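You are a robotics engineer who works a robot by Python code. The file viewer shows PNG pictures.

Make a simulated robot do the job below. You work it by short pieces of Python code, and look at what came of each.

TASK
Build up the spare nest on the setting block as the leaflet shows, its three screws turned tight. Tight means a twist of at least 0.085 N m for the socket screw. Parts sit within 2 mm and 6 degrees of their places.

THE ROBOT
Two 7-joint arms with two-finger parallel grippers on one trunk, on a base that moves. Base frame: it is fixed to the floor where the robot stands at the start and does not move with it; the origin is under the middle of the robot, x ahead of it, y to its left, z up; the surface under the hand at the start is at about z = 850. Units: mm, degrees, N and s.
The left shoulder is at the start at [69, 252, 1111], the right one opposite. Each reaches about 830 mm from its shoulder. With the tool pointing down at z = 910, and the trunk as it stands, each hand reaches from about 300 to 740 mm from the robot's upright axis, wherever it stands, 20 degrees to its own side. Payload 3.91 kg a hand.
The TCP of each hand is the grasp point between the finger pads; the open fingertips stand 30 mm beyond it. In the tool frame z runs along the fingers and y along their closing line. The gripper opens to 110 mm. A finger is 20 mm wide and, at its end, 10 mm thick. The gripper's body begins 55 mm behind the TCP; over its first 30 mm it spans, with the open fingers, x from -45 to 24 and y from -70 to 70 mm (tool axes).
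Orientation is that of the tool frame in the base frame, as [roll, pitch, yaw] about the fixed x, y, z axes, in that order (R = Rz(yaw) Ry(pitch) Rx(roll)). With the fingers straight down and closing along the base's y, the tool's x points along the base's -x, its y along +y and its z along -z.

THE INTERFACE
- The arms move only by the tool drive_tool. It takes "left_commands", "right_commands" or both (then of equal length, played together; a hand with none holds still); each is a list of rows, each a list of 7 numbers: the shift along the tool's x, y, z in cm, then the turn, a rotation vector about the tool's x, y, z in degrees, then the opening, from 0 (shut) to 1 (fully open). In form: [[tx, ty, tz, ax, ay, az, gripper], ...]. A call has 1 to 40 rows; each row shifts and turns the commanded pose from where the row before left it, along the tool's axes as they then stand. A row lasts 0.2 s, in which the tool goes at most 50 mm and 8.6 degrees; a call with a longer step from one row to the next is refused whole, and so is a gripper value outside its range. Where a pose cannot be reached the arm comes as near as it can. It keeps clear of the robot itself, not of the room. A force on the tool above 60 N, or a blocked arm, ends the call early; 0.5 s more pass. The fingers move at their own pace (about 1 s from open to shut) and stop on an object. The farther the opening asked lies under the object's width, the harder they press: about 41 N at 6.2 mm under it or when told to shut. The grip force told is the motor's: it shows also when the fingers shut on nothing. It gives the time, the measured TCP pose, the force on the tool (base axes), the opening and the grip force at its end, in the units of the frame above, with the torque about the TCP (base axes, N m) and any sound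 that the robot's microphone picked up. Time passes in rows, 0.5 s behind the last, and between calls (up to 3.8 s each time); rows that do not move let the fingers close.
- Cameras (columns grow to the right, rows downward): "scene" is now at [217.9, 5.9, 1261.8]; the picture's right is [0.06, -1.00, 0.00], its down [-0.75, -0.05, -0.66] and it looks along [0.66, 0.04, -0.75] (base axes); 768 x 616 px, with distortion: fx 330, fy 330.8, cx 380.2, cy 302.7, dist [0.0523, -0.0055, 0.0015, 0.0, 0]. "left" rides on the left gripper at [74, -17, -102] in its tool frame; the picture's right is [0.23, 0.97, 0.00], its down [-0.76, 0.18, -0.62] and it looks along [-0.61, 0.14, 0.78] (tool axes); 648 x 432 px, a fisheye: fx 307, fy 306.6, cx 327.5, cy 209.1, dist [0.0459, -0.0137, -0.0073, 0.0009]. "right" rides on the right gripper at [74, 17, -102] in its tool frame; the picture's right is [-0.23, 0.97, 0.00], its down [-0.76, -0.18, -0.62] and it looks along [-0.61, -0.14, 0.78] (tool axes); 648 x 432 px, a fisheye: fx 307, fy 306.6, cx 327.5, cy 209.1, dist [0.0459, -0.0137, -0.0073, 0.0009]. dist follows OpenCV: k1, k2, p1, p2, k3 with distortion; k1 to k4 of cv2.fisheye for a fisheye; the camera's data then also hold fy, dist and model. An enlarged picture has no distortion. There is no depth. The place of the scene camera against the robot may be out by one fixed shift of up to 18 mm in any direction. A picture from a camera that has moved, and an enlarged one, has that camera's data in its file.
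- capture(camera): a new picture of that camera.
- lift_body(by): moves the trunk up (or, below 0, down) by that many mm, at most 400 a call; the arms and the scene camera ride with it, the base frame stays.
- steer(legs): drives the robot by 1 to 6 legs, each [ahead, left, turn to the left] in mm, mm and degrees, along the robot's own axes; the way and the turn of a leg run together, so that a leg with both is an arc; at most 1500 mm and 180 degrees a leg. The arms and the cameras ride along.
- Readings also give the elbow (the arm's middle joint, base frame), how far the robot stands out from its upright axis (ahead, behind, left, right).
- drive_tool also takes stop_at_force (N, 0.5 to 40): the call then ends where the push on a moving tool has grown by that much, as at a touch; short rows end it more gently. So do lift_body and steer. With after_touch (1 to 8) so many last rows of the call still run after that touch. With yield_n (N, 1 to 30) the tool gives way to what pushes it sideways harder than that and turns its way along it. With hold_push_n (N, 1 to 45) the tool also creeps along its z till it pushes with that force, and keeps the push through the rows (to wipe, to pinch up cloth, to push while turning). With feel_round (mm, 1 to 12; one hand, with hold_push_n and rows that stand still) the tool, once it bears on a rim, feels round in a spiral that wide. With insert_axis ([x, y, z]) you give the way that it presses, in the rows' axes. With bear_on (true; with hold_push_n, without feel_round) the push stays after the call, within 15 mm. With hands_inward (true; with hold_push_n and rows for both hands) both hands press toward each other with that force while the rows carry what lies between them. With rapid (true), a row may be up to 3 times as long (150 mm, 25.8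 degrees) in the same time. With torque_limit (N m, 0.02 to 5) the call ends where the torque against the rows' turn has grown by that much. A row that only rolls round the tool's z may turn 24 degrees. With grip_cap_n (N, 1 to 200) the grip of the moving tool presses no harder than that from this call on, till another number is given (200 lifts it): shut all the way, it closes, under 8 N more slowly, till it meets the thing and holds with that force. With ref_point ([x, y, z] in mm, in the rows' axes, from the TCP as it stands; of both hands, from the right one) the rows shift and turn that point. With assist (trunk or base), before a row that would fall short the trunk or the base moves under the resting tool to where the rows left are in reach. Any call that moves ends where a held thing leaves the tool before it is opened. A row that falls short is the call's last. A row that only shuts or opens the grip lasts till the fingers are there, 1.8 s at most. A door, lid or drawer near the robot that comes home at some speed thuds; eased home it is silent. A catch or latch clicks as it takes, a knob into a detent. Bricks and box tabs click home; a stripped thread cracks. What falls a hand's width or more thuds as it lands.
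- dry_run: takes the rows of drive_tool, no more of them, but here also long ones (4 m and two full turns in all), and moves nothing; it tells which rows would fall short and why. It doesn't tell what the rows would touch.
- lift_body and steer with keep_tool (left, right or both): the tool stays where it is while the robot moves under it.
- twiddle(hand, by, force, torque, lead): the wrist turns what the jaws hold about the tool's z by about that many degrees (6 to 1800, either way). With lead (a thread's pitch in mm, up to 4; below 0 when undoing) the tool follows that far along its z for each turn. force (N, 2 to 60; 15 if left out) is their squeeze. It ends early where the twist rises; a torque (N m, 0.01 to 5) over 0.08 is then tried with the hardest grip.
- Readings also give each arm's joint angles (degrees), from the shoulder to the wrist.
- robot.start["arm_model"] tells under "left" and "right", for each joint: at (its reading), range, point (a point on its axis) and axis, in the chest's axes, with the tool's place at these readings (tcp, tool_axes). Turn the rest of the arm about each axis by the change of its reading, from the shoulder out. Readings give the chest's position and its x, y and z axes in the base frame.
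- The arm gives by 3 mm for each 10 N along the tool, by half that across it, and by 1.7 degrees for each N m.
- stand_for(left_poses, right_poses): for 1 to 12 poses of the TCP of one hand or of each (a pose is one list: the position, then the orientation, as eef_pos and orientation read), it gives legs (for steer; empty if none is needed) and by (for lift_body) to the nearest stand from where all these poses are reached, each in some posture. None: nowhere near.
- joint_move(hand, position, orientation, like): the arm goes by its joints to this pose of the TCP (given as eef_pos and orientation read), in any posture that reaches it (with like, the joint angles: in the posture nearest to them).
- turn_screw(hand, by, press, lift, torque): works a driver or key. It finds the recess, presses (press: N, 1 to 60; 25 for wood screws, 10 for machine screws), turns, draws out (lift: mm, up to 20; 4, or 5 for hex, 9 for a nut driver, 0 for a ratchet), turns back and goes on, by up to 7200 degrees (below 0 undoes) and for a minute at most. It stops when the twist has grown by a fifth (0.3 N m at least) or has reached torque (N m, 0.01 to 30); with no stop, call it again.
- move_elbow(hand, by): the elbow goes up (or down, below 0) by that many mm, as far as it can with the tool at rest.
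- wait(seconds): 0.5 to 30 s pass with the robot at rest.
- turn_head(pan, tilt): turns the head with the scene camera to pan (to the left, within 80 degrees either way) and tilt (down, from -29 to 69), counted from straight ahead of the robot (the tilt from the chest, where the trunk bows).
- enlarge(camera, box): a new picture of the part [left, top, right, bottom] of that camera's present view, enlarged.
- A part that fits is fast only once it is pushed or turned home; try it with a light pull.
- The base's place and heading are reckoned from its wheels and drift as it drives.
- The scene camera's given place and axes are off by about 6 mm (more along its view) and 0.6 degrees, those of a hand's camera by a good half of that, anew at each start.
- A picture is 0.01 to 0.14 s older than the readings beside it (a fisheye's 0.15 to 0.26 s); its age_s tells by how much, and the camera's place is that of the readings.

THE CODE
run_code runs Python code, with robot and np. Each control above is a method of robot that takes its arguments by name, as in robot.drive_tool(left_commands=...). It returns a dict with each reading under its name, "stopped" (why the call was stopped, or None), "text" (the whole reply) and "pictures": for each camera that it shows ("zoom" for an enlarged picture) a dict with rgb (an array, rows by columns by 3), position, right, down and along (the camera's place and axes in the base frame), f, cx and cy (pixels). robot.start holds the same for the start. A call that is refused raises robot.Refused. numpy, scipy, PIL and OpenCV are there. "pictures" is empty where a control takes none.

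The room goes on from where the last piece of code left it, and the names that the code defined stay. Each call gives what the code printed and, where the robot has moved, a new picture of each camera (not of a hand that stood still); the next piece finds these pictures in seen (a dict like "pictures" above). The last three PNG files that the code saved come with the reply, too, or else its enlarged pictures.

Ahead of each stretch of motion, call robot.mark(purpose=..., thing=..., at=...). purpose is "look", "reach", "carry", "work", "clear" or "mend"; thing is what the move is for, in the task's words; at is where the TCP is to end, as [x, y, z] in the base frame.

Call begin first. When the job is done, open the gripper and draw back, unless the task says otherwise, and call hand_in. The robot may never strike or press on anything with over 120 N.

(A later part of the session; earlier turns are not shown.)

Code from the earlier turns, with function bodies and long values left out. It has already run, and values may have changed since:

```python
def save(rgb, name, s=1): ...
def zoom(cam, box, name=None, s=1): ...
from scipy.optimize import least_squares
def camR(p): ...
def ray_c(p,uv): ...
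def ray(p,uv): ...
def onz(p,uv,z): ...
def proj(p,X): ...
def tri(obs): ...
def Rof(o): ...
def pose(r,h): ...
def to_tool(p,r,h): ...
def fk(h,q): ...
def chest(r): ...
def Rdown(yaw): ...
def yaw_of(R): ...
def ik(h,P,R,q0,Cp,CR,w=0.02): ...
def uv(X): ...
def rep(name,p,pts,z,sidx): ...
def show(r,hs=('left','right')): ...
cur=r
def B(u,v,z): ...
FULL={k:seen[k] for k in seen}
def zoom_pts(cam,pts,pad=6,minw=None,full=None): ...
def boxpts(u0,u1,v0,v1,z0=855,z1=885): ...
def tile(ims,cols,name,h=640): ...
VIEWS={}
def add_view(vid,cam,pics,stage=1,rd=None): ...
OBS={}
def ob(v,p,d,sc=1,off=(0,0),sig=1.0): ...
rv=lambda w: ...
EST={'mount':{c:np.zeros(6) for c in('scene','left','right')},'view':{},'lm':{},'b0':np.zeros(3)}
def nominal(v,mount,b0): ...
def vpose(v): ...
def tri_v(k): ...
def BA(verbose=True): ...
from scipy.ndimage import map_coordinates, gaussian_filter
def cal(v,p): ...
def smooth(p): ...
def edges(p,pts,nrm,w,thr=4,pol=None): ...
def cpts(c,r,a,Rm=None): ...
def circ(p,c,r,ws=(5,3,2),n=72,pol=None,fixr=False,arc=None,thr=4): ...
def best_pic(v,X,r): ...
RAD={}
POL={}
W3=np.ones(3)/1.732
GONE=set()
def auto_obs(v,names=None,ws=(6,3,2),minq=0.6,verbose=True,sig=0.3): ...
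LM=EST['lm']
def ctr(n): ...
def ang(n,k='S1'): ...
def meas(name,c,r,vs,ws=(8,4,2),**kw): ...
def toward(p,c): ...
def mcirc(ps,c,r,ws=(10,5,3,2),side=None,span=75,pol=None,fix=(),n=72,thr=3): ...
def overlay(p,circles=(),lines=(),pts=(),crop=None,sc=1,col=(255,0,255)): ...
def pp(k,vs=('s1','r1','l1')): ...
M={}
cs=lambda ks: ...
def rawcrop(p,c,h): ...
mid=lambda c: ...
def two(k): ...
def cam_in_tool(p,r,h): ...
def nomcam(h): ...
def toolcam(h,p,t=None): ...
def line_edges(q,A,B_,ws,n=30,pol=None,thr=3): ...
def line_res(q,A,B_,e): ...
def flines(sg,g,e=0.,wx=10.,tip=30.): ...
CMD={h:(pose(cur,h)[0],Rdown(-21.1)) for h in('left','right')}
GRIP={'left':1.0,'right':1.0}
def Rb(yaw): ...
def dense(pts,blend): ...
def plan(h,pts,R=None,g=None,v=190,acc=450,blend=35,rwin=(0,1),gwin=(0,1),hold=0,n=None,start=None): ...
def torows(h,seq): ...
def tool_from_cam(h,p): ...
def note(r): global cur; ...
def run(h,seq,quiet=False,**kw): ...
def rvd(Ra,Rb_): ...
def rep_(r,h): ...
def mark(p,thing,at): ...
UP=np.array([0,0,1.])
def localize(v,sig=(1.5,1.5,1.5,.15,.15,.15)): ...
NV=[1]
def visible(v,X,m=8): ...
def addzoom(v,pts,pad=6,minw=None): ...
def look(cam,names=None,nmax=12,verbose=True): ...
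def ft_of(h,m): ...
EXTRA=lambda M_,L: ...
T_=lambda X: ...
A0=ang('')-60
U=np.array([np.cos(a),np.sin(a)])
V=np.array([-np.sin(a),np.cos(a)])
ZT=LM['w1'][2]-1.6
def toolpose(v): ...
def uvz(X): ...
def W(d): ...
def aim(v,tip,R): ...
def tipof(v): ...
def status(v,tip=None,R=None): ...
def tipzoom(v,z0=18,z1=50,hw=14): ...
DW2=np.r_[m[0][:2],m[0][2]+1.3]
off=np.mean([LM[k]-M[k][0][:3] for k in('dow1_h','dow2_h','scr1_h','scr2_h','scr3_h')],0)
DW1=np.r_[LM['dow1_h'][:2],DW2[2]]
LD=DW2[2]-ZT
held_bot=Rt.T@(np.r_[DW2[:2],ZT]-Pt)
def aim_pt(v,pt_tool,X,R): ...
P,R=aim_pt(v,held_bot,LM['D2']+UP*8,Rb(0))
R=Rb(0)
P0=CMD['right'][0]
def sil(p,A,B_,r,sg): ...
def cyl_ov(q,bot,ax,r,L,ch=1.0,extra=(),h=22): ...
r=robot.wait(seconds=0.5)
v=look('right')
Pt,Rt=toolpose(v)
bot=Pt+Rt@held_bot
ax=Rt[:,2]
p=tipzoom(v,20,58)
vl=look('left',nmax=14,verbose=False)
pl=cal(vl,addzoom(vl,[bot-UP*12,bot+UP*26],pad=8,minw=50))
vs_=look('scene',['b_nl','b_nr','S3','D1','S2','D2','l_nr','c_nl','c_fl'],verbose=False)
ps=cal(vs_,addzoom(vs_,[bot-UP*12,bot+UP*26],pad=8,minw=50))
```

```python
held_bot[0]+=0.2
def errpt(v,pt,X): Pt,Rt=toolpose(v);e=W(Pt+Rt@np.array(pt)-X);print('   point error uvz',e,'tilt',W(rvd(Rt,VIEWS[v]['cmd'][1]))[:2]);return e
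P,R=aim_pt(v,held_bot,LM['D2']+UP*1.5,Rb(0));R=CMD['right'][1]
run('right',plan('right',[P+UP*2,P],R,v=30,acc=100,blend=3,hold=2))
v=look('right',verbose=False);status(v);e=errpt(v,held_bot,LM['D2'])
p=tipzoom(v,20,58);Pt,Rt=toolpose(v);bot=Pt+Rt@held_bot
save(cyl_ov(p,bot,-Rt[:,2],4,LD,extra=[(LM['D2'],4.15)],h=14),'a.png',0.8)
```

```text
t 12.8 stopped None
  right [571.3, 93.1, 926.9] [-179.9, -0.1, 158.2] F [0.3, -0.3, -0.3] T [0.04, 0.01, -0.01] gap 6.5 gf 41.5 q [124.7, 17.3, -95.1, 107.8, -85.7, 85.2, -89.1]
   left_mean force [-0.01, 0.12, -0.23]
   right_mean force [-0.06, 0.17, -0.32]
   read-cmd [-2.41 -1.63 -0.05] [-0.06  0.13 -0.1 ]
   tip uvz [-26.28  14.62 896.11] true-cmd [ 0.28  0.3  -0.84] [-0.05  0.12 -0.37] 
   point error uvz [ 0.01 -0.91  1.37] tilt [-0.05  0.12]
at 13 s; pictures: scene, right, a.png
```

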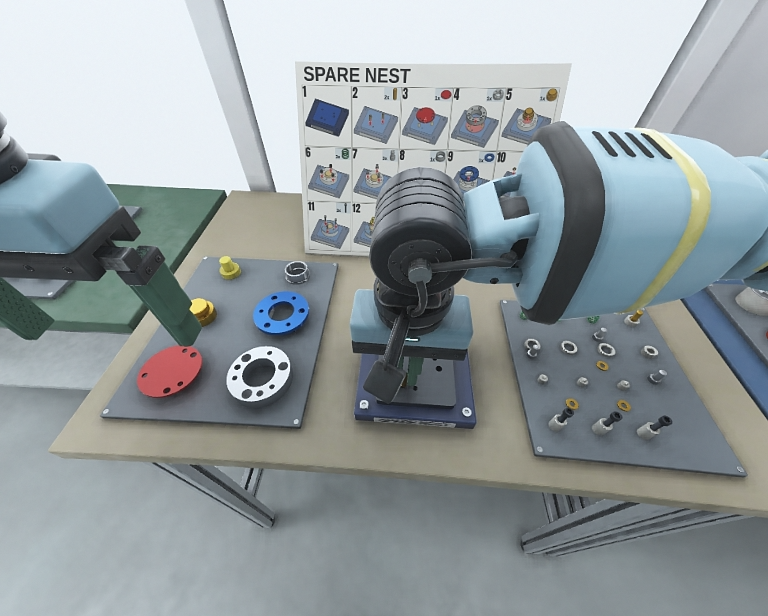

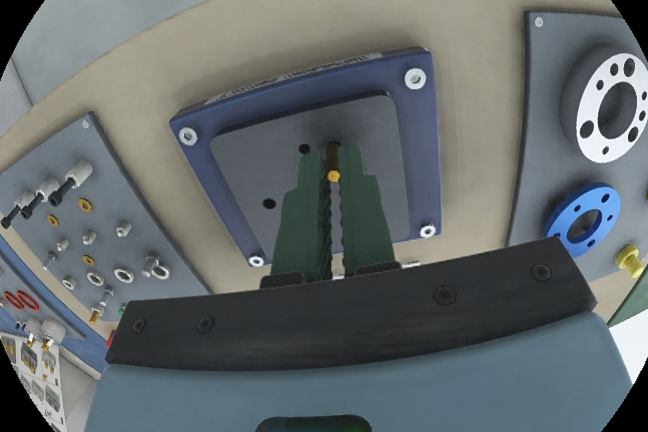

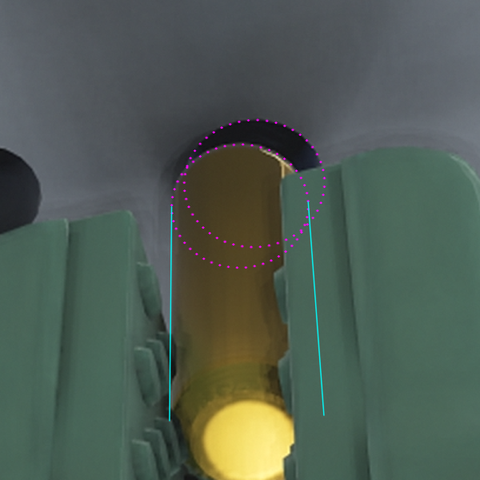

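```python
def steps(h,P0,R,dzs,g=None):
    g=GRIP[h] if g is None else g;return [(P0-UP*z,R,g) for z in np.cumsum(dzs)]
P,R=aim_pt(v,held_bot,LM['D2']+UP*1.2,Rb(0));R=CMD['right'][1]
seq=steps('right',P,R,[0,0.5,1,1,1.5,2,2,1.5,1,1,1,1,1,1,1])
r=run('right',seq,stop_at_force=4)
```

```text
t 16.0 stopped stopped in row 13 (right hand): the force on the tool changed by as much as was asked; the commanded pose now lies on the row's line, as far along as the tool got
  right [571.4, 96.0, 916.7] [-179.9, -0.1, 158.2] F [-0.3, -0.4, 0.4] T [0.02, 0.02, 0.0] gap 6.5 gf 41.2 q [123.6, 17.0, -95.8, 107.7, -87.0, 84.5, -88.9]
t: 16.0
left_eef_pos: [608.7, 336.8, 1075.6]
left_orientation: [-179.9, -0.2, 158.9]
left_contact_force: [-0.3, -0.5, -0.2]
left_ft_torque: [0.01, 0.0, -0.01]
left_finger_gap: 110.0
left_finger_force: 0.0
left_joint angles: [120.6, 50.6, -60.3, 127.0, 110.8, -113.5, 81.1]
left_elbow: [637.8, 615.2, 1134.3]
right_eef_pos: [571.4, 96.0, 916.7]
right_orientation: [-179.9, -0.1, 158.2]
right_contact_force: [-0.3, -0.4, 0.4]
right_ft_torque: [0.02, 0.02, 0.0]
right_finger_gap: 6.5
right_finger_force: 41.2
right_joint angles: [123.6, 17.0, -95.8, 107.7, -87.0, 84.5, -88.9]
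right_elbow: [433.6, -179.6, 1134.6]
right joints allow a turn about the tool's z of: [260.0, -80.0]
trunk travel left (down, up): [-375.0, 139.0]
robot x, y, heading: [180.9, 259.9, -21.1]
stands out: [478.0, 299.0, 567.0, 377.0]
chest position: [230.3, 242.3, 1119.7]
chest axes: [[0.8165, -0.3146, -0.484], [0.3596, 0.9331, 0.0], [0.4516, -0.1741, 0.8751]]
head pan, tilt: [3.6, 48.6]
stopped in row 13 (right hand): the force on the tool changed by as much as was asked; the commanded pose now lies on the row's line, as far along as the tool got
   read-cmd [ -2.31   1.27 -10.25] [-0.06  0.13 -0.1 ]
at 16 s; pictures: scene, right
```

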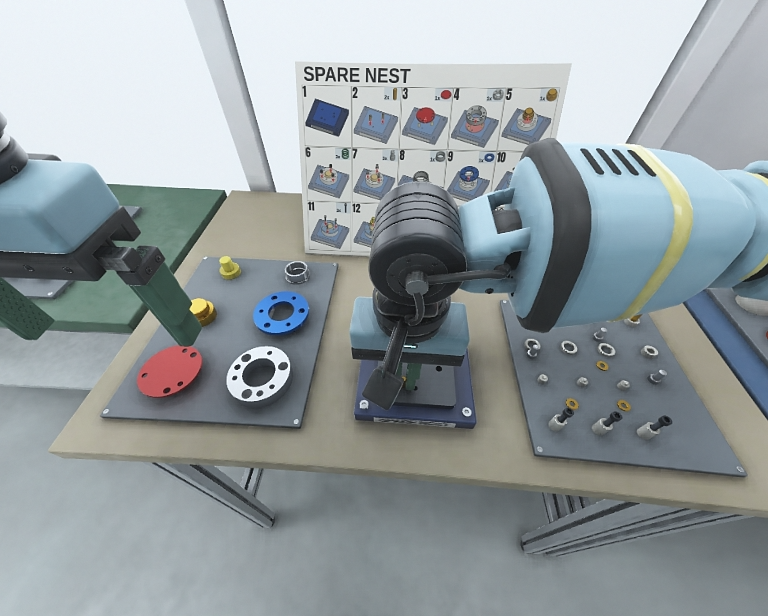

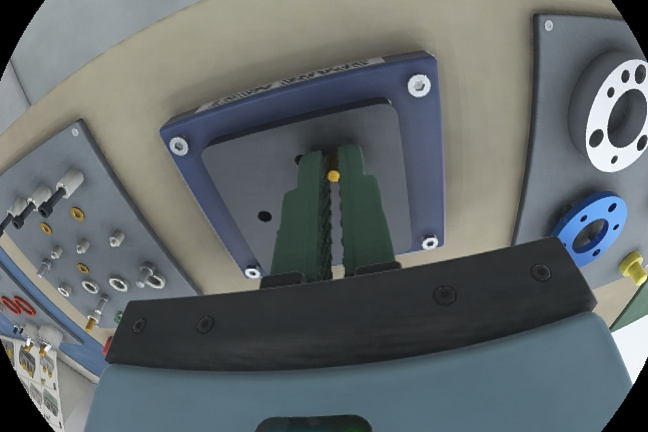

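```python
def resync(h,seq,vprev,**kw):
    d=toolpose(vprev)[0]-VIEWS[vprev]['cmd'][0]
    CMD[h]=(seq[-1][0].copy(),seq[-1][1].copy())
    v=look(h,verbose=False,**kw);P=CMD[h][0].copy();P[2]=toolpose(v)[0][2]-d[2];CMD[h]=(P,CMD[h][1]);VIEWS[v]['cmd']=(P.copy(),CMD[h][1].copy());status(v);return v
v=resync('right',seq,v);e=errpt(v,held_bot,LM['D2'])
p=tipzoom(v,20,58);Pt,Rt=toolpose(v);bot=Pt+Rt@held_bot
save(overlay(p,[(LM['D2'],4.15),(bot-Rt[:,2]*(LD-1.3),4)],crop=(bot+UP*18,12)),'a.png',0.8)
```

```text
tip uvz [-26.42  15.72 884.83] true-cmd [ 0.26  0.53 -0.84] [-0.07  0.14 -0.34] 
   point error uvz [-0.13  0.18 -9.92] tilt [-0.07  0.14]
at 16 s; pictures: a.png
```

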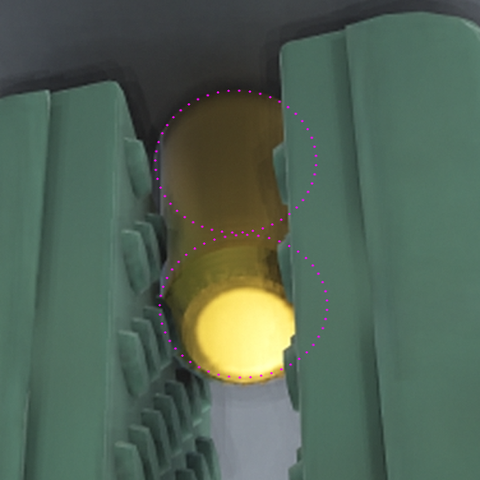

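```python
GONE|={'D2'}
OFF={'tray':np.array([-1.3,0.1,-0.3]),'nest':np.array([0.25,0.5,-0.8])}
def Wi(d): return np.r_[d[0]*U+d[1]*V,d[2]]
def release(h,thing,gap,up,rows=2):
    P,R=CMD[h];mark('clear',thing,P+UP*up);g0=GRIP[h]
    seq=[(P,R,gap/110)]*rows;GRIP[h]=gap/110
    seq+=plan(h,[P+UP*up],v=90,acc=300);GRIP[h]=g0
    return run(h,seq,quiet=True)
def tcp_for(tip,zone): return np.array(tip)+UP*30-Wi(OFF[zone])
release('right','dowel pin',28,22)
tip=DW1-UP*9;P=tcp_for(tip+UP*16,'tray');P0=CMD['right'][0]
mark('reach','dowel pin',tip+UP*30)
run('right',plan('right',[P0+UP*18,P+UP*30,P],Rb(0),blend=25,hold=2))
v=look('right',verbose=False);status(v,tip,Rb(0))
p=tipzoom(v,25,65)
m=mcirc([p],DW1-UP*1.3,4,side='far',span=85,pol=[-.6,-.3,.7],ws=(8,4,3),fix=(2,3));print(W(m[0][:3]-DW1),m[1])
save(overlay(p,[(LM['dow1_h'],8.2),(DW1-UP*1.3,4)],crop=(DW1-UP*8,16)),'a.png',0.8)
```

```text
t 20.6 stopped None
  right [579.8, -272.8, 918.1] [-179.9, -0.1, 158.2] F [0.2, -0.3, 0.5] T [0.01, -0.01, 0.0] gap 28.4 gf 0.1 q [122.7, 53.5, -95.8, 87.2, -87.6, 87.4, -145.6]
   left_mean force [0.37, 0.19, 0.21]
   right_mean force [-0.12, -0.43, -0.63]
   read-cmd [-1.16  0.71 -1.29] [-0.06  0.13 -0.1 ]
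   tip uvz [ 114.8  -325.64  888.66] true-cmd [-1.54 -0.51 -0.73] [-0.04  0.13 -0.31] ('ERR', array([-0.31, -0.63, 15.57]), array([-0.04,  0.13, -0.31]))
[ 0.17 -0.08 -1.3 ] 0.29
at 21 s; pictures: scene, right, a.png
```

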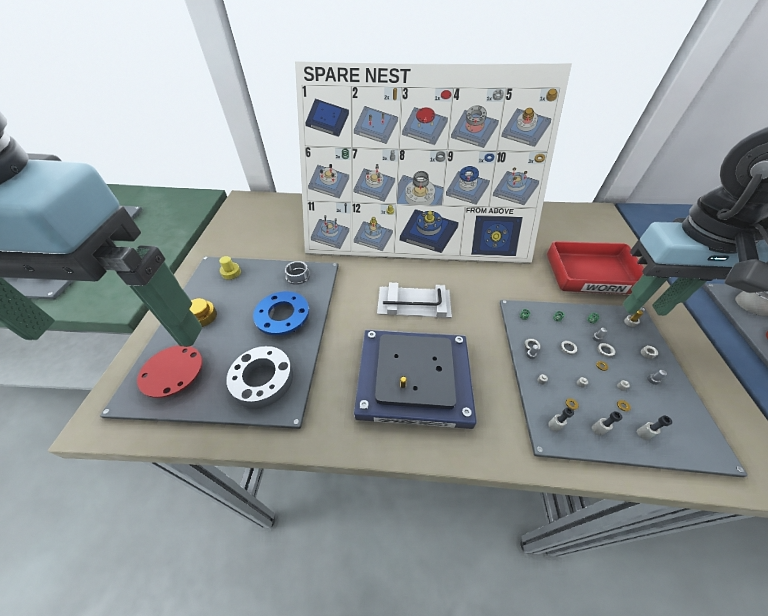

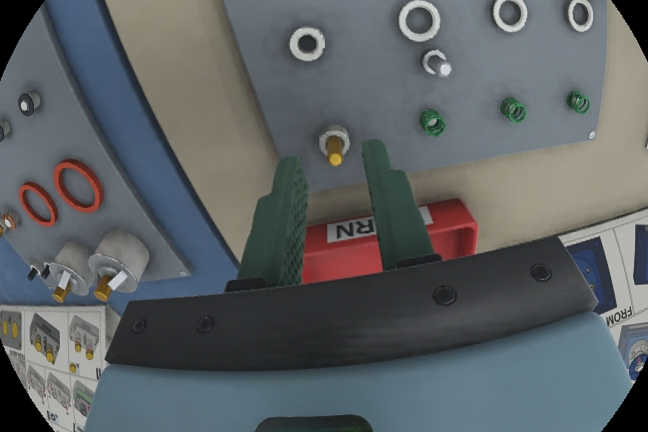

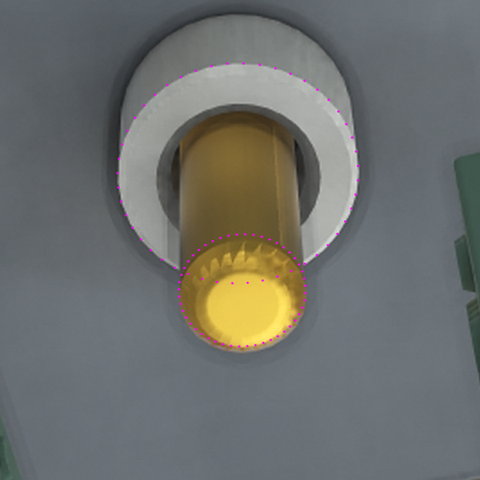

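```python
def grasp(h,v,tip,g_end=0.0,gain=0.8,vel=60,**kw):
    Pc,Rc=CMD[h];d=np.array(tip)-tipof(v);d[:2]*=gain;P=Pc+d
    seq=plan(h,[np.r_[P[:2],Pc[2]+d[2]*0.5],P],Rc,v=vel,acc=200,blend=5)
    seq+=[(P,Rc,GRIP[h]),(P,Rc,g_end),(P,Rc,g_end)]
    r=run(h,seq,**kw);return look(h,verbose=False)
v=grasp('right',v,tip);status(v,tip,Rb(0))
Pt,Rt=toolpose(v);held_bot=Rt.T@(np.r_[DW1[:2],ZT]-Pt);print(held_bot);held_bot[1]=0
if 5.5<cur['right_finger_gap']<7.5:
    P=LM['D1']+UP*5-Rb(0)@held_bot-Wi(OFF['nest']);P0=CMD['right'][0]
    mark('carry','dowel pin',P-UP*15)
    run('right',plan('right',[P0+UP*50,P+UP*30,P],Rb(0),blend=28,hold=2))
    v=look('right',verbose=False);status(v);e=errpt(v,held_bot,LM['D1'])
    p=tipzoom(v,20,58);Pt,Rt=toolpose(v);bot=Pt+Rt@held_bot
    save(cyl_ov(p,bot,-Rt[:,2],4,LD,extra=[(LM['D1'],4.15)],h=14),'a.png',0.8)
```

```text
t 22.2 stopped None
  right [577.7, -272.7, 903.3] [-179.9, -0.1, 158.2] F [0.5, 0.3, 0.4] T [0.0, 0.03, 0.01] gap 6.0 gf 41.2 q [121.1, 53.4, -96.1, 87.2, -88.5, 85.8, -145.5]
   left_mean force [0.0, 0.12, -0.09]
   right_mean force [-0.25, -0.31, 0.26]
   read-cmd [-3.68  0.43 -0.52] [-0.06  0.13 -0.1 ]
   tip uvz [ 114.78 -325.01  872.57] true-cmd [-1.83 -0.36 -1.25] [-0.11  0.09 -0.31] ('ERR', array([-0.33, -0.01, -0.52]), array([-0.11,  0.09, -0.31]))
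[-0.36  0.04 45.82]
t 25.3 stopped None
  right [578.9, 41.9, 929.0] [-179.9, -0.1, 158.2] F [0.0, -0.4, 0.2] T [-0.02, 0.02, -0.03] gap 6.0 gf 40.7 q [124.1, 24.5, -94.7, 108.0, -86.2, 86.2, -96.0]
   left_mean force [0.16, -0.07, 0.41]
   right_mean force [-0.12, 0.3, -0.83]
   read-cmd [-1.91 -0.65 -1.14] [-0.06  0.13 -0.1 ]
   tip uvz [ -1.1  -30.59 898.85] true-cmd [-0.45  0.98 -1.28] [-0.12  0.07 -0.3 ] 
   point error uvz [-0.76  0.39  4.52] tilt [-0.12  0.07]
at 25 s; pictures: scene, right, a.png
```

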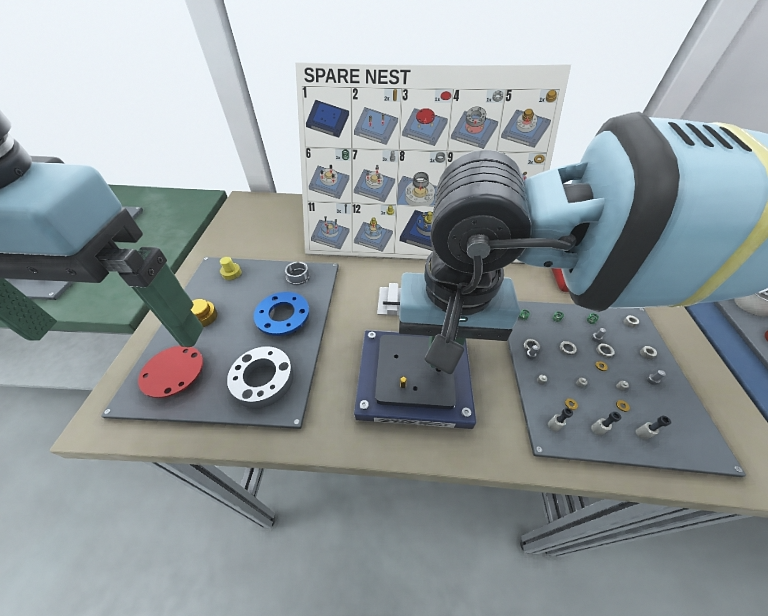

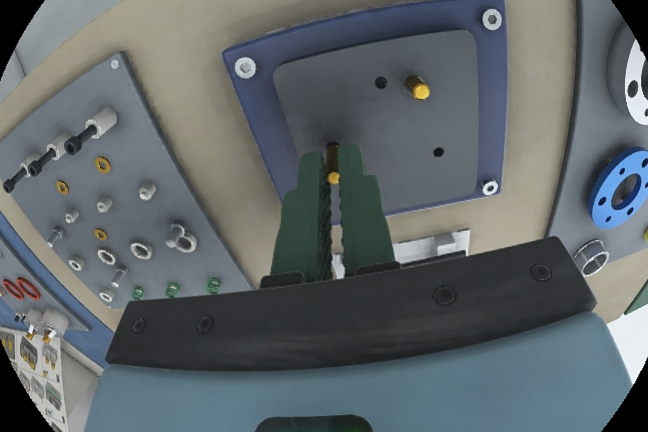

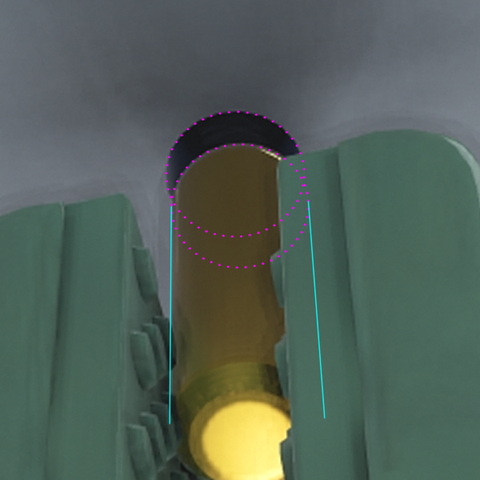

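```python
def lower(h,v,pt,X,depth,over=4,gain=0.8,force=4,fast=2.5,entry=1.5,slow=1.0):
    Pt,Rt=toolpose(v);d=np.array(X)-(Pt+Rt@np.array(pt));Pc,Rc=CMD[h];H=-d[2]
    P=Pc+np.r_[d[:2]*gain,0];z=0;dz=[]
    while z<H+depth+over:
        if not dz: s_=min(1.0,max(H-1,0)/2)
        elif z<H-1.0-1e-6: s_=min(fast,max(H-1.0-z,0.5))
        elif z<H+entry: s_=slow
        elif z<H+depth-2-1e-6: s_=min(fast,max(H+depth-2-z,slow))
        else: s_=slow
        dz.append(s_);z+=s_
    seq=steps(h,P,Rc,dz)
    r=robot.drive_tool(**{h+'_commands':torows(h,seq)},stop_at_force=force);note(r)
    print('stopped:',(r['stopped'] or 'no')[:40],'F',r[h+'_contact_force'],'gap',r[h+'_finger_gap'],[ (k,r[k]) for k in r if 'sound' in k])
    if r['stopped']: v2=resync(h,seq,v)
    else: CMD[h]=(seq[-1][0].copy(),Rc);v2=look(h,verbose=False);status(v2)
    errpt(v2,pt,X);return v2
v=lower('right',v,held_bot,LM['D1'],10)
```

```text
stopped: stopped in row 14 (right hand): the forc F [0.0, -1.5, 0.2] gap 6.0 []
   tip uvz [ -0.34 -31.16 884.48] true-cmd [-0.29  0.74 -1.28] [-0.14  0.09 -0.31] 
   point error uvz [-0.01 -0.19 -9.86] tilt [-0.14  0.09]
at 29 s; pictures: scene, right, 260_zoom.png, 261_zoom.png, 262_zoom.png
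```

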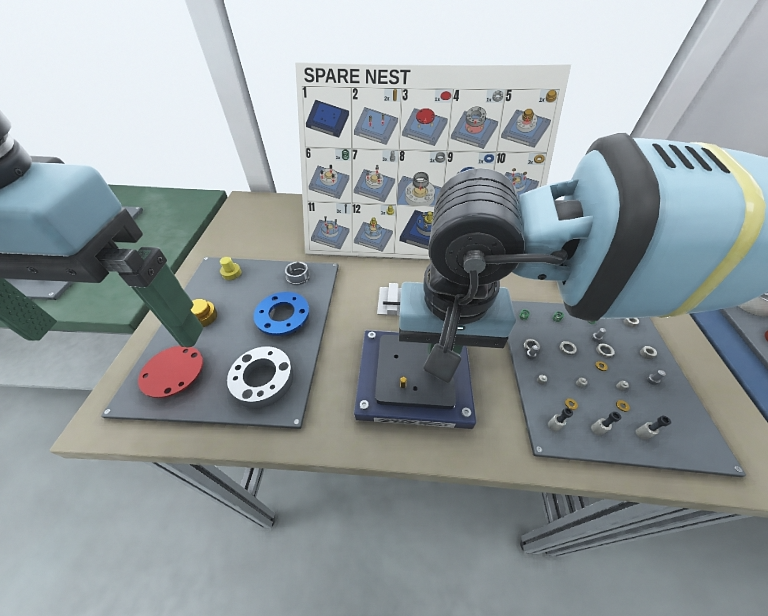

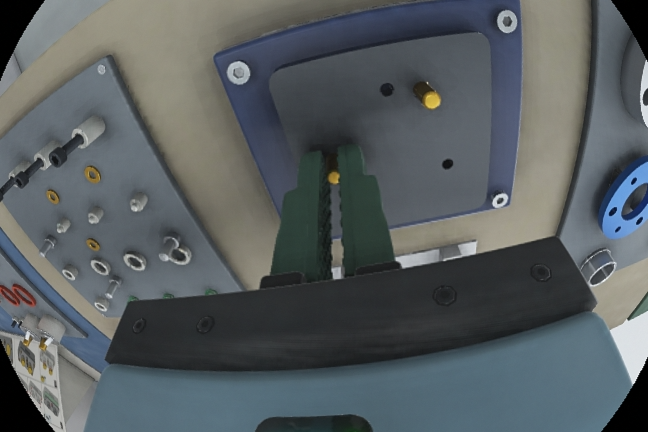

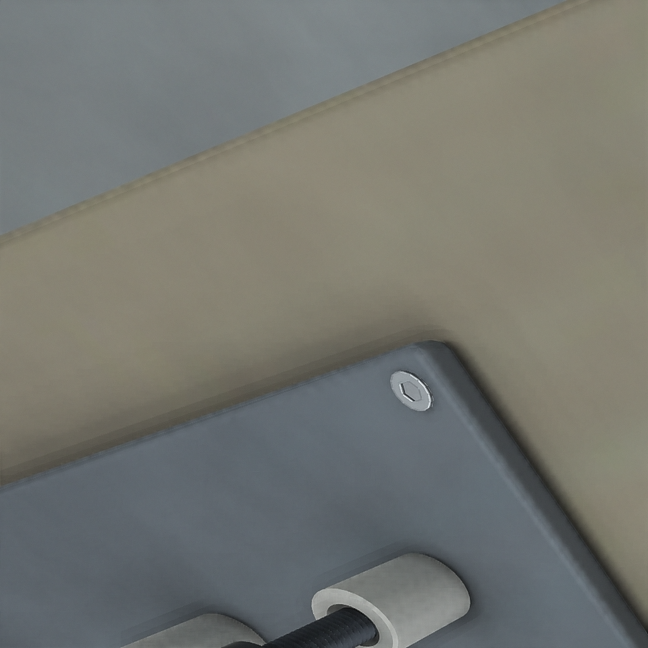

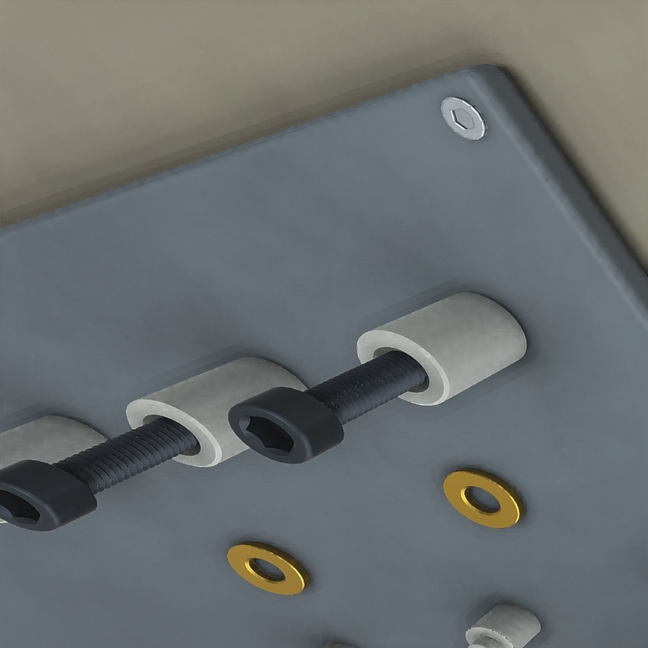

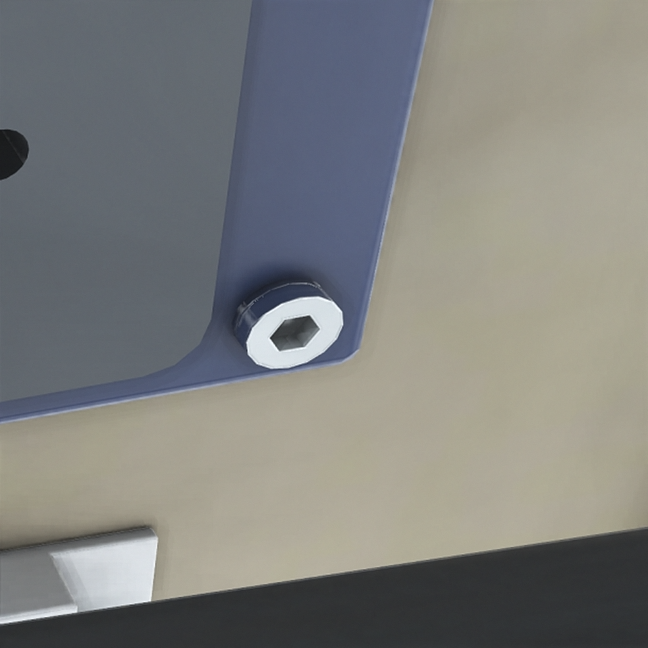

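```python
GONE|={'D1'}
SPR=[np.r_[(M[k][0][:2]+M[k+'_b'][0][:2])/2,ZT+11.6] for k in('spr1','spr2','spr3')];print([uvz(s_) for s_ in SPR])
def withdraw(h,thing,gap,up,to,R=None,rows=2,gap2=None,blend=25):
    P,R0=CMD[h];mark('clear',thing,to);g0=GRIP[h]
    seq=[(P,R0,gap/110)]*rows;GRIP[h]=gap/110
    seq+=plan(h,[P+UP*up,to],R,g=None if gap2 is None else gap2/110,blend=blend,rwin=(.3,1),gwin=(.35,.9));GRIP[h]=g0
    return run(h,seq,quiet=True)
withdraw('right','dowel pin',28,50,tcp_for(SPR[1]+UP*60,'tray'))
ZR=ctr('red')[2];print('red',uvz(ctr('red')),ang('red')-A0,'ring',uvz(ctr('ring')),ang('ring')-A0)
OFF['ltray']=np.zeros(3);OFF['lnest']=np.zeros(3)
tip=ctr('red')-UP*3.2;P=tcp_for(tip+UP*14,'ltray')
mark('reach','red shim',tip+UP*30)
run('left',plan('left',[P+UP*50,P],Rb(-10),96/110,blend=50,hold=2))
v=look('left');status(v,tip,Rb(-10))
p=cal(v,addzoom(v,cpts(ctr('red'),52,np.arange(8)*np.pi/4),pad=3));save(overlay(p,[(ctr('red'),38)]),'a.png')
```

```text
[array([ 115.03, -169.75,  868.34]), array([ 115.07, -219.78,  868.34]), array([ 115.25, -269.88,  868.34])]
red [-20.19 325.11 871.21] 109.88557522657904 ring [-20.03 205.12 876.54] -10.005136956268274
t 33.6 stopped None
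  left [691.9, 381.0, 912.0] [-180.0, 0.0, 148.5] F [0.6, 0.1, -0.7] T [0.0, 0.01, -0.02] gap 95.8 gf 0.1 q [107.8, 63.3, -79.3, 121.2, 86.3, -93.2, 47.0]
   left_mean force [0.06, -0.67, 0.13]
   right_mean force [-0.21, -0.36, -0.26]
   read-cmd [-2.59 -0.13 -0.01] [-0.   0.   0.2]
l18 corr [ 4.03  1.36  0.85 -0.    0.09 -0.26] [('redD2', 0.03), ('redS3', 0.03), ('redS1', 0.02), ('l_nl', 0.09), ('ringS3', 0.04), ('redD1', 0.01), ('redS2', 0.01), ('ringD2', 0.04), ('ringD1', 0.02), ('ringS2', 0.02), ('ringS1', 0.05), ('l_nr', 0.08)]
   cam-cmd [-2.03 -1.56  0.43] [-0.07 -0.09  0.27]
   tip uvz [-18.39 325.22 883.18] true-cmd [1.79 0.14 1.17] [-0.07 -0.02  0.01] ('ERR', array([ 1.81,  0.11, 15.17]), array([-0.07, -0.02,  0.01]))
at 34 s; pictures: scene, right, left, a.png
```

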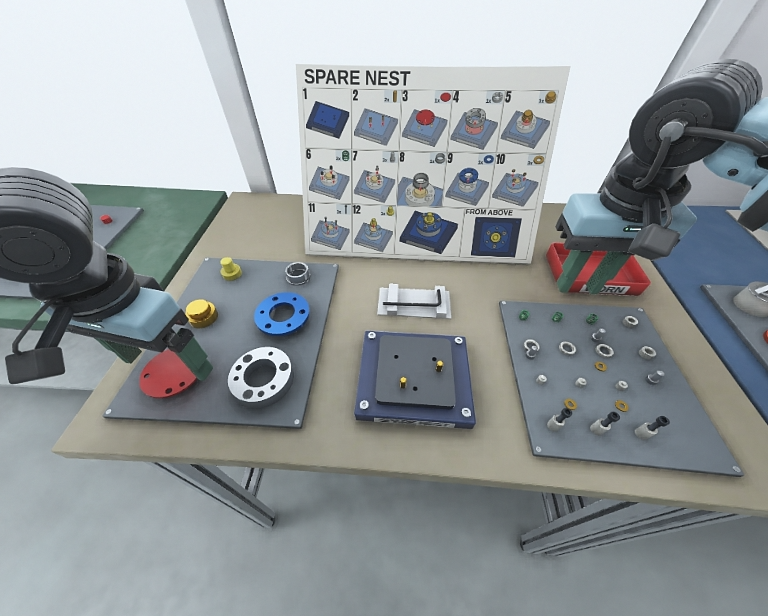

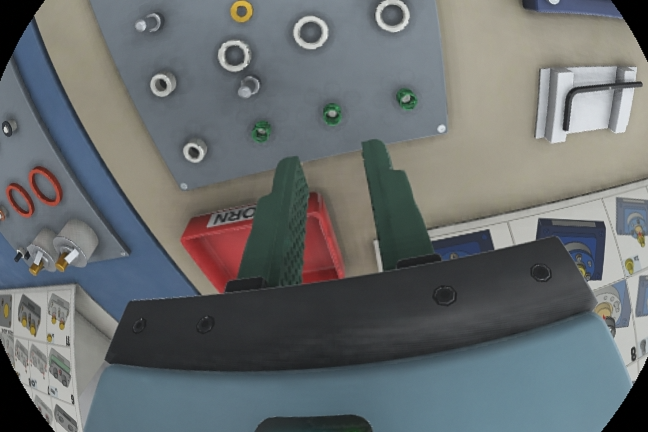

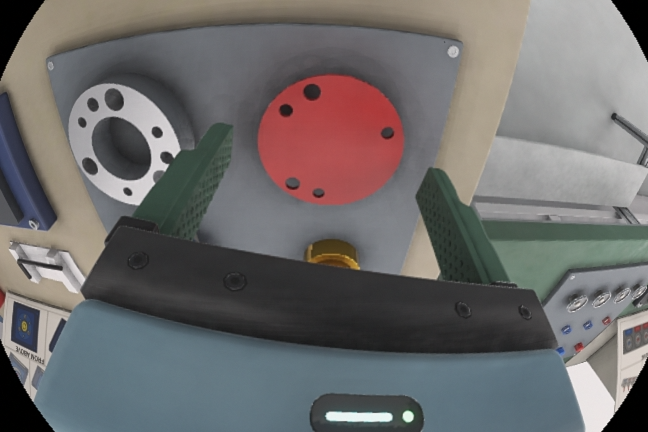

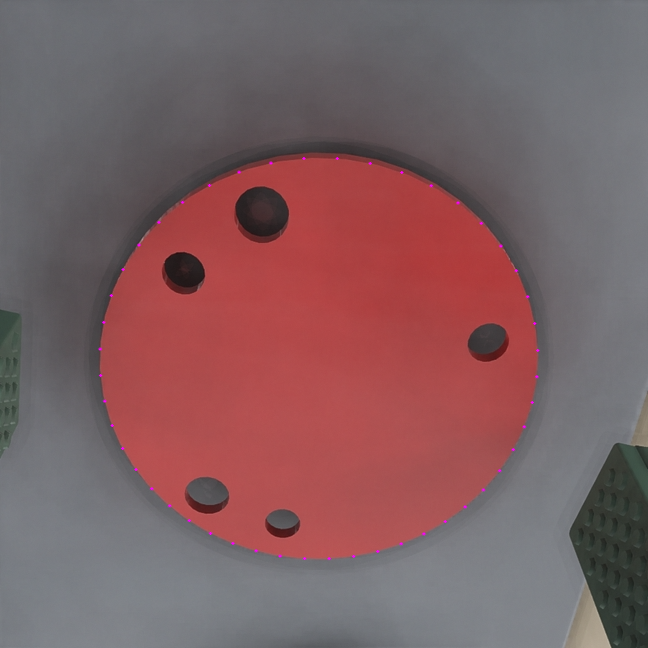

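```python
def Rz(a): return rv([0,0,np.radians(a)])
def pol2(r,a,z=0): return np.array([r*np.cos(np.radians(a)),r*np.sin(np.radians(a)),z])
def holes(rs,rd=None,rp=None,pol=W3):
    m=[(pol2(30,a),rs,pol) for a in(60,-60,180)]
    if rd: m+=[(pol2(31,a),rd,pol) for a in(-90,150)]
    if rp: m+=[(pol2(31,a),rp,pol) for a in(0,120,-120)]
    return m
MOD={'red':holes(3.4,4.2,None,[1,0,0])+[(np.zeros(3),38,[-.8,.4,.4])],
     'ring':holes(3.42,4.22,6.5)+[(np.zeros(3),40,-W3),(np.zeros(3),21.1,W3)],
     'blue':holes(3.4,None,4.72,[0,.5,.8])+[(np.zeros(3),41.05,[0,-.5,-.8]),(np.zeros(3),19.55,[0,.5,.8])]}
def fitpart(vs,model,c,R,ws=(14,7,3,2),sig=(3,3,3,3,3,3),verbose=True,thr=3):
    c0=np.array(c,float);R0=R.copy();x=np.zeros(6)
    T=lambda x:(c0+x[:3],rv(np.radians(x[3:]))@R0)
    for w in ws:
        E=[];c,R=T(x);tot=0
        for v in vs:
            for it in model:
                o,r,pol=it[:3];cc=c+R@o;p=best_pic(v,cc,r+0.5)
                if p is None: continue
                n=int(np.clip(r*8,40,160))
                if len(it)>3:
                    d=R.T@(p['position']-cc);a=np.arctan2(d[1],d[0])+np.radians(it[3][0]+np.linspace(-it[3][1],it[3][1],n))
                else: a=np.linspace(0,2*np.pi,n,endpoint=False)
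                q=proj(p,cpts(cc,r,a,R));t=proj(p,cpts(cc,r,a+1e-3,R))-q;t/=np.linalg.norm(t,axis=1,keepdims=True)
                nr=np.c_[t[:,1],-t[:,0]];nr*=np.sign(((q-proj(p,cc))*nr).sum(1))[:,None]
                k=p['f']/np.linalg.norm(cc-p['position'])
                e,ok,b=edges(p,q,nr,max(min(w*max(k/8,0.5),r*k*0.6),2),thr,pol);tot+=n
                if ok.sum()>4: E.append((p['position'],ray(p,e[ok]),o,r,k))
        def res(x):
            c,R=T(x);out=[]
            for P,d,o,r,k in E:
                Pl=R.T@(P-c)-o;dl=d@R;X=Pl[:2]+dl[:,:2]*(-Pl[2]/dl[:,2])[:,None];out.append((np.hypot(*X.T)-r)*k)
            return np.concatenate(out)
        fs=0.5 if w<5 else 1.5
        def f(x):
            e=res(x);return np.r_[np.sign(e)*fs*np.sqrt(np.log1p((e/fs)**2)),x/np.array(sig)]
        x=least_squares(f,x).x
    c,R=T(x);e=res(x)
    if verbose: print('   fit uvz',uvz(c),'tilt(u,v)',W(np.degrees(np.cross([0,0,1],R[:,2])))[:2],'yaw',round(np.degrees(np.arctan2(R[1,0],R[0,0]))-A0,2),'inl',round((np.abs(e)<0.8).sum()/tot,2))
    return c,R
def partzoom(v,c,R,model):
    for it in model:
        if visible(v,c+R@it[0]):
            q=best_pic(v,c+R@it[0],it[1]+2)
            if q is None or (q['f']<1000 and it[1]<10) or q is not None and q.get('model'): addzoom(v,cpts(c+R@it[0],it[1],np.arange(8)*np.pi/4,R),pad=10,minw=95)
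def part_ov(v,c,R,model,h=50,extra=(),ctr_=None):
    ctr_=c if ctr_ is None else ctr_
    p=cal(v,addzoom(v,cpts(ctr_,h,np.arange(8)*np.pi/4),pad=2));return overlay(p,[(c+R@it[0],it[1],R) for it in model]+list(extra))
cR,RR=ctr('red'),Rz(ang('red')-60)
partzoom(v,cR,RR,MOD['red']);cR,RR=fitpart([v],MOD['red'],cR,RR)
OFF['ltray']=np.array([1.8,0.1,1.2])
tip=ctr('red')-UP*3.1
Pc,Rc=CMD['left'];P=Pc+tip-tipof(v)
run('left',plan('left',[np.r_[P[:2],P[2]+7],P],Rc,v=50,acc=150,blend=5,hold=2),quiet=True)
v=look('left',verbose=False);status(v,tip,Rb(-10));print(cur['left_contact_force'])
save(part_ov(v,cR,RR,MOD['red'],h=54),'a.png')
```

```text
fit uvz [-20.19 325.12 871.14] tilt(u,v) [-0.09 -0.04] yaw 49.88 inl 0.8
   tip uvz [-20.   324.54 866.34] true-cmd [ 2.05 -0.42 -0.6 ] [-0.1   0.09  0.04] ('ERR', array([ 0.2 , -0.57, -1.77]), array([-0.1 ,  0.09,  0.04]))
[0.2, 0.5, -0.4]
at 35 s; pictures: scene, left, a.png
```

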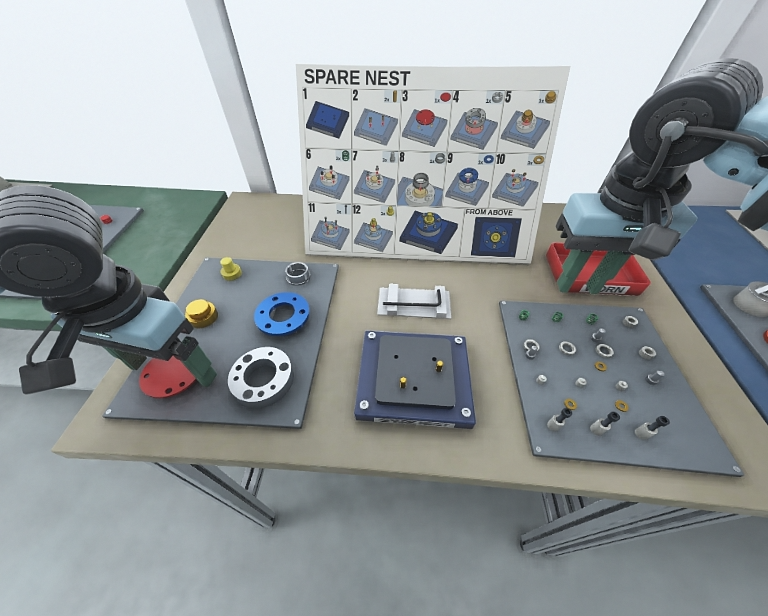

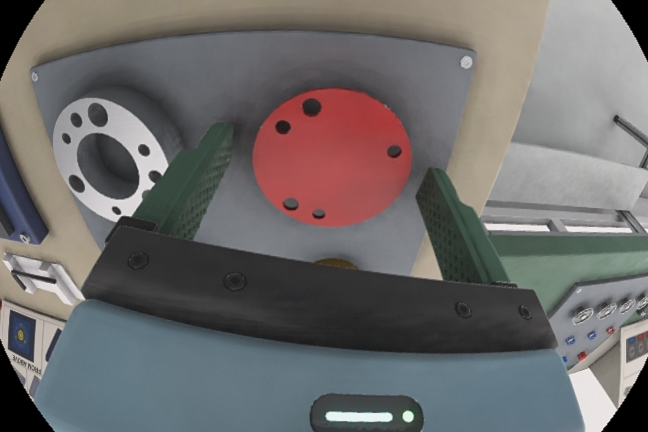

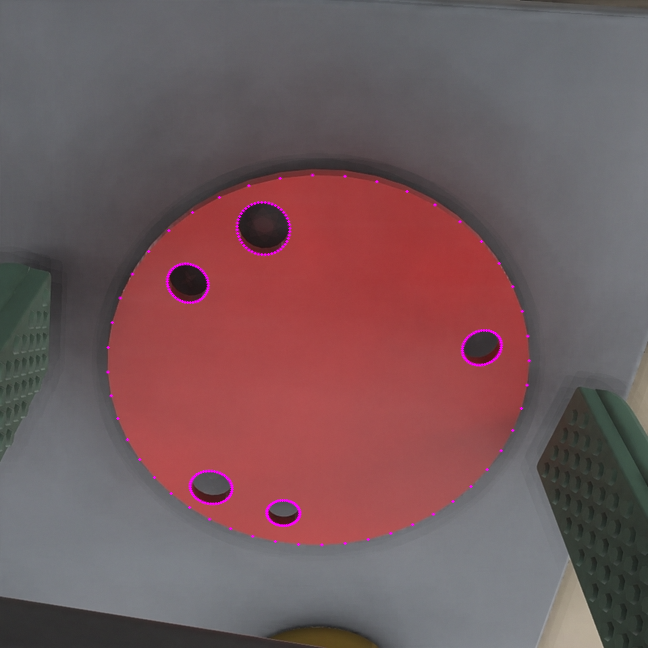

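```python
Pc,Rc=CMD['left'];P=Pc+(tip-tipof(v))*0.8
run('left',[(P,Rc,90/110),(P,Rc,84/110),(P,Rc,0.0),(P,Rc,0.0)])
GONE|={k for k in RAD if k.startswith('red')}
v=look('left',verbose=False);status(v,tip,Rb(-10))
partzoom(v,cR,RR,MOD['red']);cR,RR=fitpart([v],MOD['red'],cR,RR)
def inhand(v,c,R): Pt,Rt=toolpose(v);return Rt.T@(c-Pt),Rt.T@R
def fromhand(v,H): Pt,Rt=toolpose(v);return Pt+Rt@H[0],Rt@H[1]
H=inhand(v,cR,RR);print(H[0])
save(part_ov(v,cR,RR,MOD['red'],h=50),'a.png',0.8)
```

```text
t 36.2 stopped None
  left [689.7, 381.0, 899.1] [179.9, 0.1, 148.4] F [0.0, -0.8, -0.3] T [0.0, 0.03, -0.03] gap 74.6 gf 41.3 q [106.2, 63.5, -79.8, 121.6, 84.7, -92.0, 47.0]
   left_mean force [-0.01, -0.07, -0.26]
   right_mean force [-0.05, 0.18, 0.23]
   read-cmd [-3.1  -1.18  0.74] [ 0.03 -0.14  0.1 ]
   tip uvz [-23.57 321.13 870.61] true-cmd [-1.45 -4.31  2.26] [-0.04 -0.09  0.15] ('ERR', array([-3.37, -3.97,  2.51]), array([-0.04, -0.09,  0.15]))
   fit uvz [-24.06 321.23 873.26] tilt(u,v) [-0.29 -0.13] yaw 50.37 inl 0.67
[ 0.5   0.01 27.36]
at 36 s; pictures: scene, left, a.png
```

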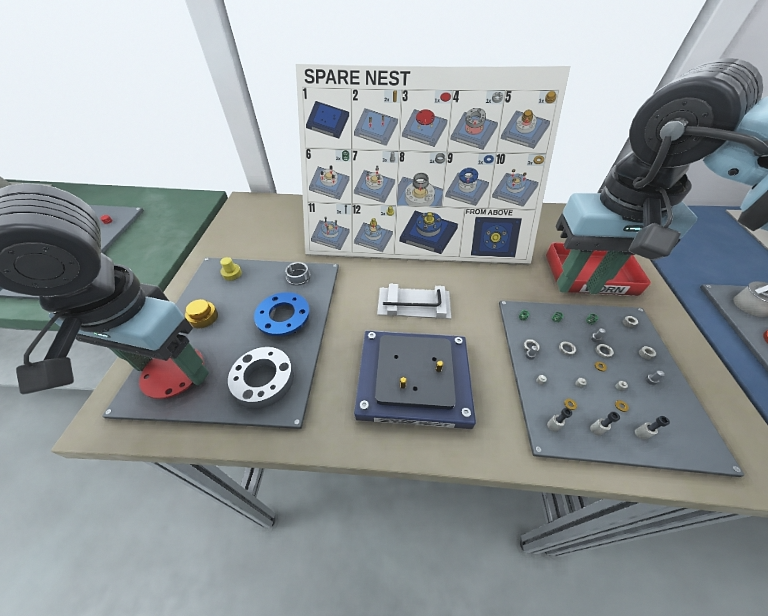

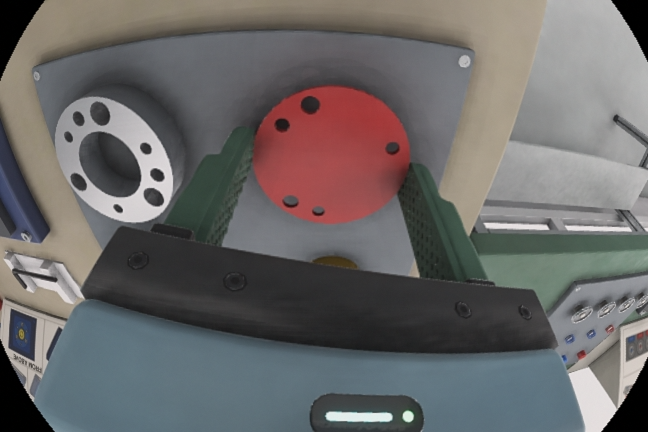

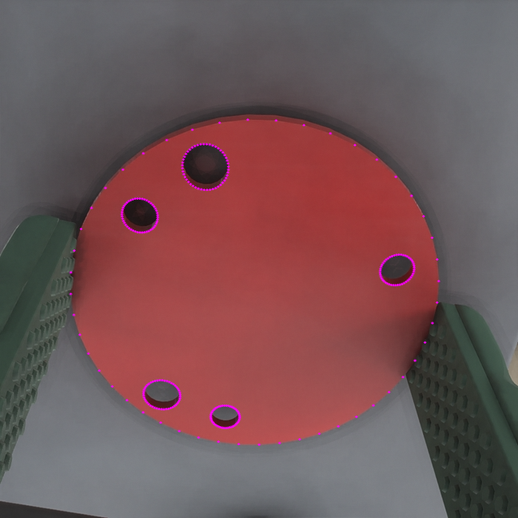

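```python
print(v,EST['view'].get(v),localize(v))
for k in list(VIEWS)[-14:]: print(k,EST['view'].get(k),len([1 for (vv,_) in OBS if vv==k]))
CORR={'left':np.array([3.6,1.3,0,0,0.08,-0.25]),'right':np.array([1.5,0.5,0,0.02,0.01,-0.05]),'scene':EST['view']['s8'].copy()}
def localize(v,sig=(2,2,2,.15,.15,.15)):
    o=[(LM[k],d,s_,k) for (vv,k),(d,s_) in OBS.items() if vv==v and k in LM]
    if not o: return []
    L=np.array([a[0] for a in o]);D=np.array([a[1] for a in o]);S=np.array([a[2] for a in o]);c0=CORR[VIEWS[v]['cam']]
    P0,R0=nominal(v,EST['mount'][VIEWS[v]['cam']],EST['b0'])
    def e_(d):
        c=(L-P0-d[:3])@(rv(np.radians(d[3:]))@R0);return (c[:,:2]/c[:,2:]-D[:,:2]/D[:,2:])
    def f(d):
        e=e_(d)/np.hypot(S,0.04/np.linalg.norm(L-P0,axis=1))[:,None];e=e/np.sqrt(np.sqrt(1+(e**2).sum(1,keepdims=True)/4));return np.r_[e.ravel(),(d-c0)/np.array(sig)]
    s_=least_squares(f,EST['view'].get(v,c0));EST['view'][v]=s_.x
    return [(a[3],round(float(n),2)) for a,n in zip(o,np.hypot(*e_(s_.x).T)*np.linalg.norm(L-P0,axis=1))]
def coarse(v,ks):
    p=cal(v,VIEWS[v]['full']);im=smooth(VIEWS[v]['full']);p['_sm']=im
    a=np.linspace(0,2*np.pi,24,endpoint=False);sh=np.stack(np.meshgrid(np.arange(-10,10.1,.5),np.arange(-10,10.1,.5)),-1).reshape(-1,2);S=np.zeros(len(sh));dm=np.mean([np.linalg.norm(LM[k]-p['position']) for k in ks[:4]])
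    for k in ks:
        g=im@np.array(POL[k],float);q=proj(p,cpts(LM[k],RAD[k],a));n=q-proj(p,LM[k]);n/=np.linalg.norm(n,axis=1,keepdims=True);s2=sh*dm/np.linalg.norm(LM[k]-p['position'])
        A=(q+n)[None]+s2[:,None];B_=(q-n)[None]+s2[:,None]
        d=map_coordinates(g,[A[...,1],A[...,0]],order=1,mode='nearest')-map_coordinates(g,[B_[...,1],B_[...,0]],order=1,mode='nearest')
        S+=np.clip(d,-15,15).mean(1)
    s2=sh[np.argmax(S)];d=EST['view'][v].copy();d[:3]-=camR(p)@np.r_[s2*dm/p['f'],0];EST['view'][v]=d
def look(cam,names=None,nmax=12,verbose=False):
    NV[0]+=1;v=cam[0]+str(NV[0])
    r=robot.capture(camera=cam);p=r['pictures'][cam];FULL[cam]=p;add_view(v,cam,[p],1,cur);VIEWS[v]['full']=p
    VIEWS[v]['cmd']=(CMD[cam][0].copy(),CMD[cam][1].copy()) if cam in CMD else None
    EST['view'][v]=CORR[cam].copy();P=vpose(v)[0]
    ks=[k for k in (names or RAD) if k not in GONE and k in LM and visible(v,LM[k])]
    ks=sorted(ks,key=lambda k:np.linalg.norm(LM[k]-P))[:nmax]
    coarse(v,ks)
    auto_obs(v,ks,ws=(3,2),minq=0.6,verbose=False);localize(v)
    for k in ks:
        q=best_pic(v,LM[k],RAD[k]+1.5)
        if q is None or q['f']<600: addzoom(v,cpts(LM[k],RAD[k],np.arange(8)*np.pi/4),pad=8,minw=100)
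    for ws in((8,4,2),(3,2)):
        for k in ks: OBS.pop((v,k),None)
        auto_obs(v,ks,ws=ws,verbose=False);res=localize(v)
    good=[r_ for r_ in res if r_[1]<0.25]
    if len(good)<4 or verbose: print(v,'corr',EST['view'][v],res,'' if len(good)>=4 else 'WEAK FIX')
    if len(good)>=4: CORR[cam]=0.5*CORR[cam]+0.5*EST['view'][v]
    for old_ in list(VIEWS)[7:-8]: VIEWS[old_]['pics']=VIEWS[old_]['pics'][:1]
    save(np.zeros((8,8,3)),'a.png')
    return v
v=look('left',verbose=True);status(v,tip,Rb(-10))
cR,RR=fromhand(v,H);partzoom(v,cR,RR,MOD['red']);cR,RR=fitpart([v],MOD['red'],cR,RR);H=inhand(v,cR,RR);print(H[0])
```

```text
l20 None []
l7 [ 3.46  2.02 -1.7  -0.11  0.11 -0.32] 14
s8 [ 1.38 -0.35 -0.    0.06 -0.06 -0.03] 9
r9 [ 3.07  0.74  0.02  0.03  0.01 -0.06] 10
l10 [ 3.35  1.97 -1.56 -0.11  0.09 -0.32] 14
s11 [ 1.33 -0.31 -0.08  0.06 -0.05 -0.03] 9
r12 [ 2.13 -0.62 -0.26 -0.02  0.01  0.  ] 9
r13 [ 2.13  0.55 -0.03 -0.02 -0.03 -0.1 ] 8
r14 [ 0.83  0.48  0.79 -0.03 -0.03 -0.05] 6
r15 [ 0.54  0.96  0.13  0.05 -0.07 -0.08] 4
r16 [ 1.6   0.38 -1.   -0.04  0.06 -0.1 ] 9
r17 [ 1.65  1.   -1.06 -0.08 -0.   -0.03] 9
l18 [ 4.03  1.36  0.85 -0.    0.09 -0.26] 12
l19 [ 4.64  1.85 -1.34  0.06  0.12 -0.17] 12
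l20 None 0
l21 corr [ 4.82  2.39 -2.06 -0.06  0.1  -0.15] [('l_nl', 0.0), ('ringS3', 0.04), ('ringD2', 0.04), ('ringD1', 0.04), ('ringS2', 0.05), ('ringS1', 0.07), ('l_nr', 0.07)] 
   tip uvz [-20.12 324.73 868.45] true-cmd [ 2.03 -0.67  0.1 ] [-0.13 -0.02 -0.  ] ('ERR', array([ 0.08, -0.38,  0.34]), array([-0.13, -0.02, -0.  ]))
   fit uvz [-20.64 324.84 871.22] tilt(u,v) [-0.29 -0.04] yaw 50.14 inl 0.67
[ 0.53  0.01 27.24]
at 36 s; pictures: a.png
```

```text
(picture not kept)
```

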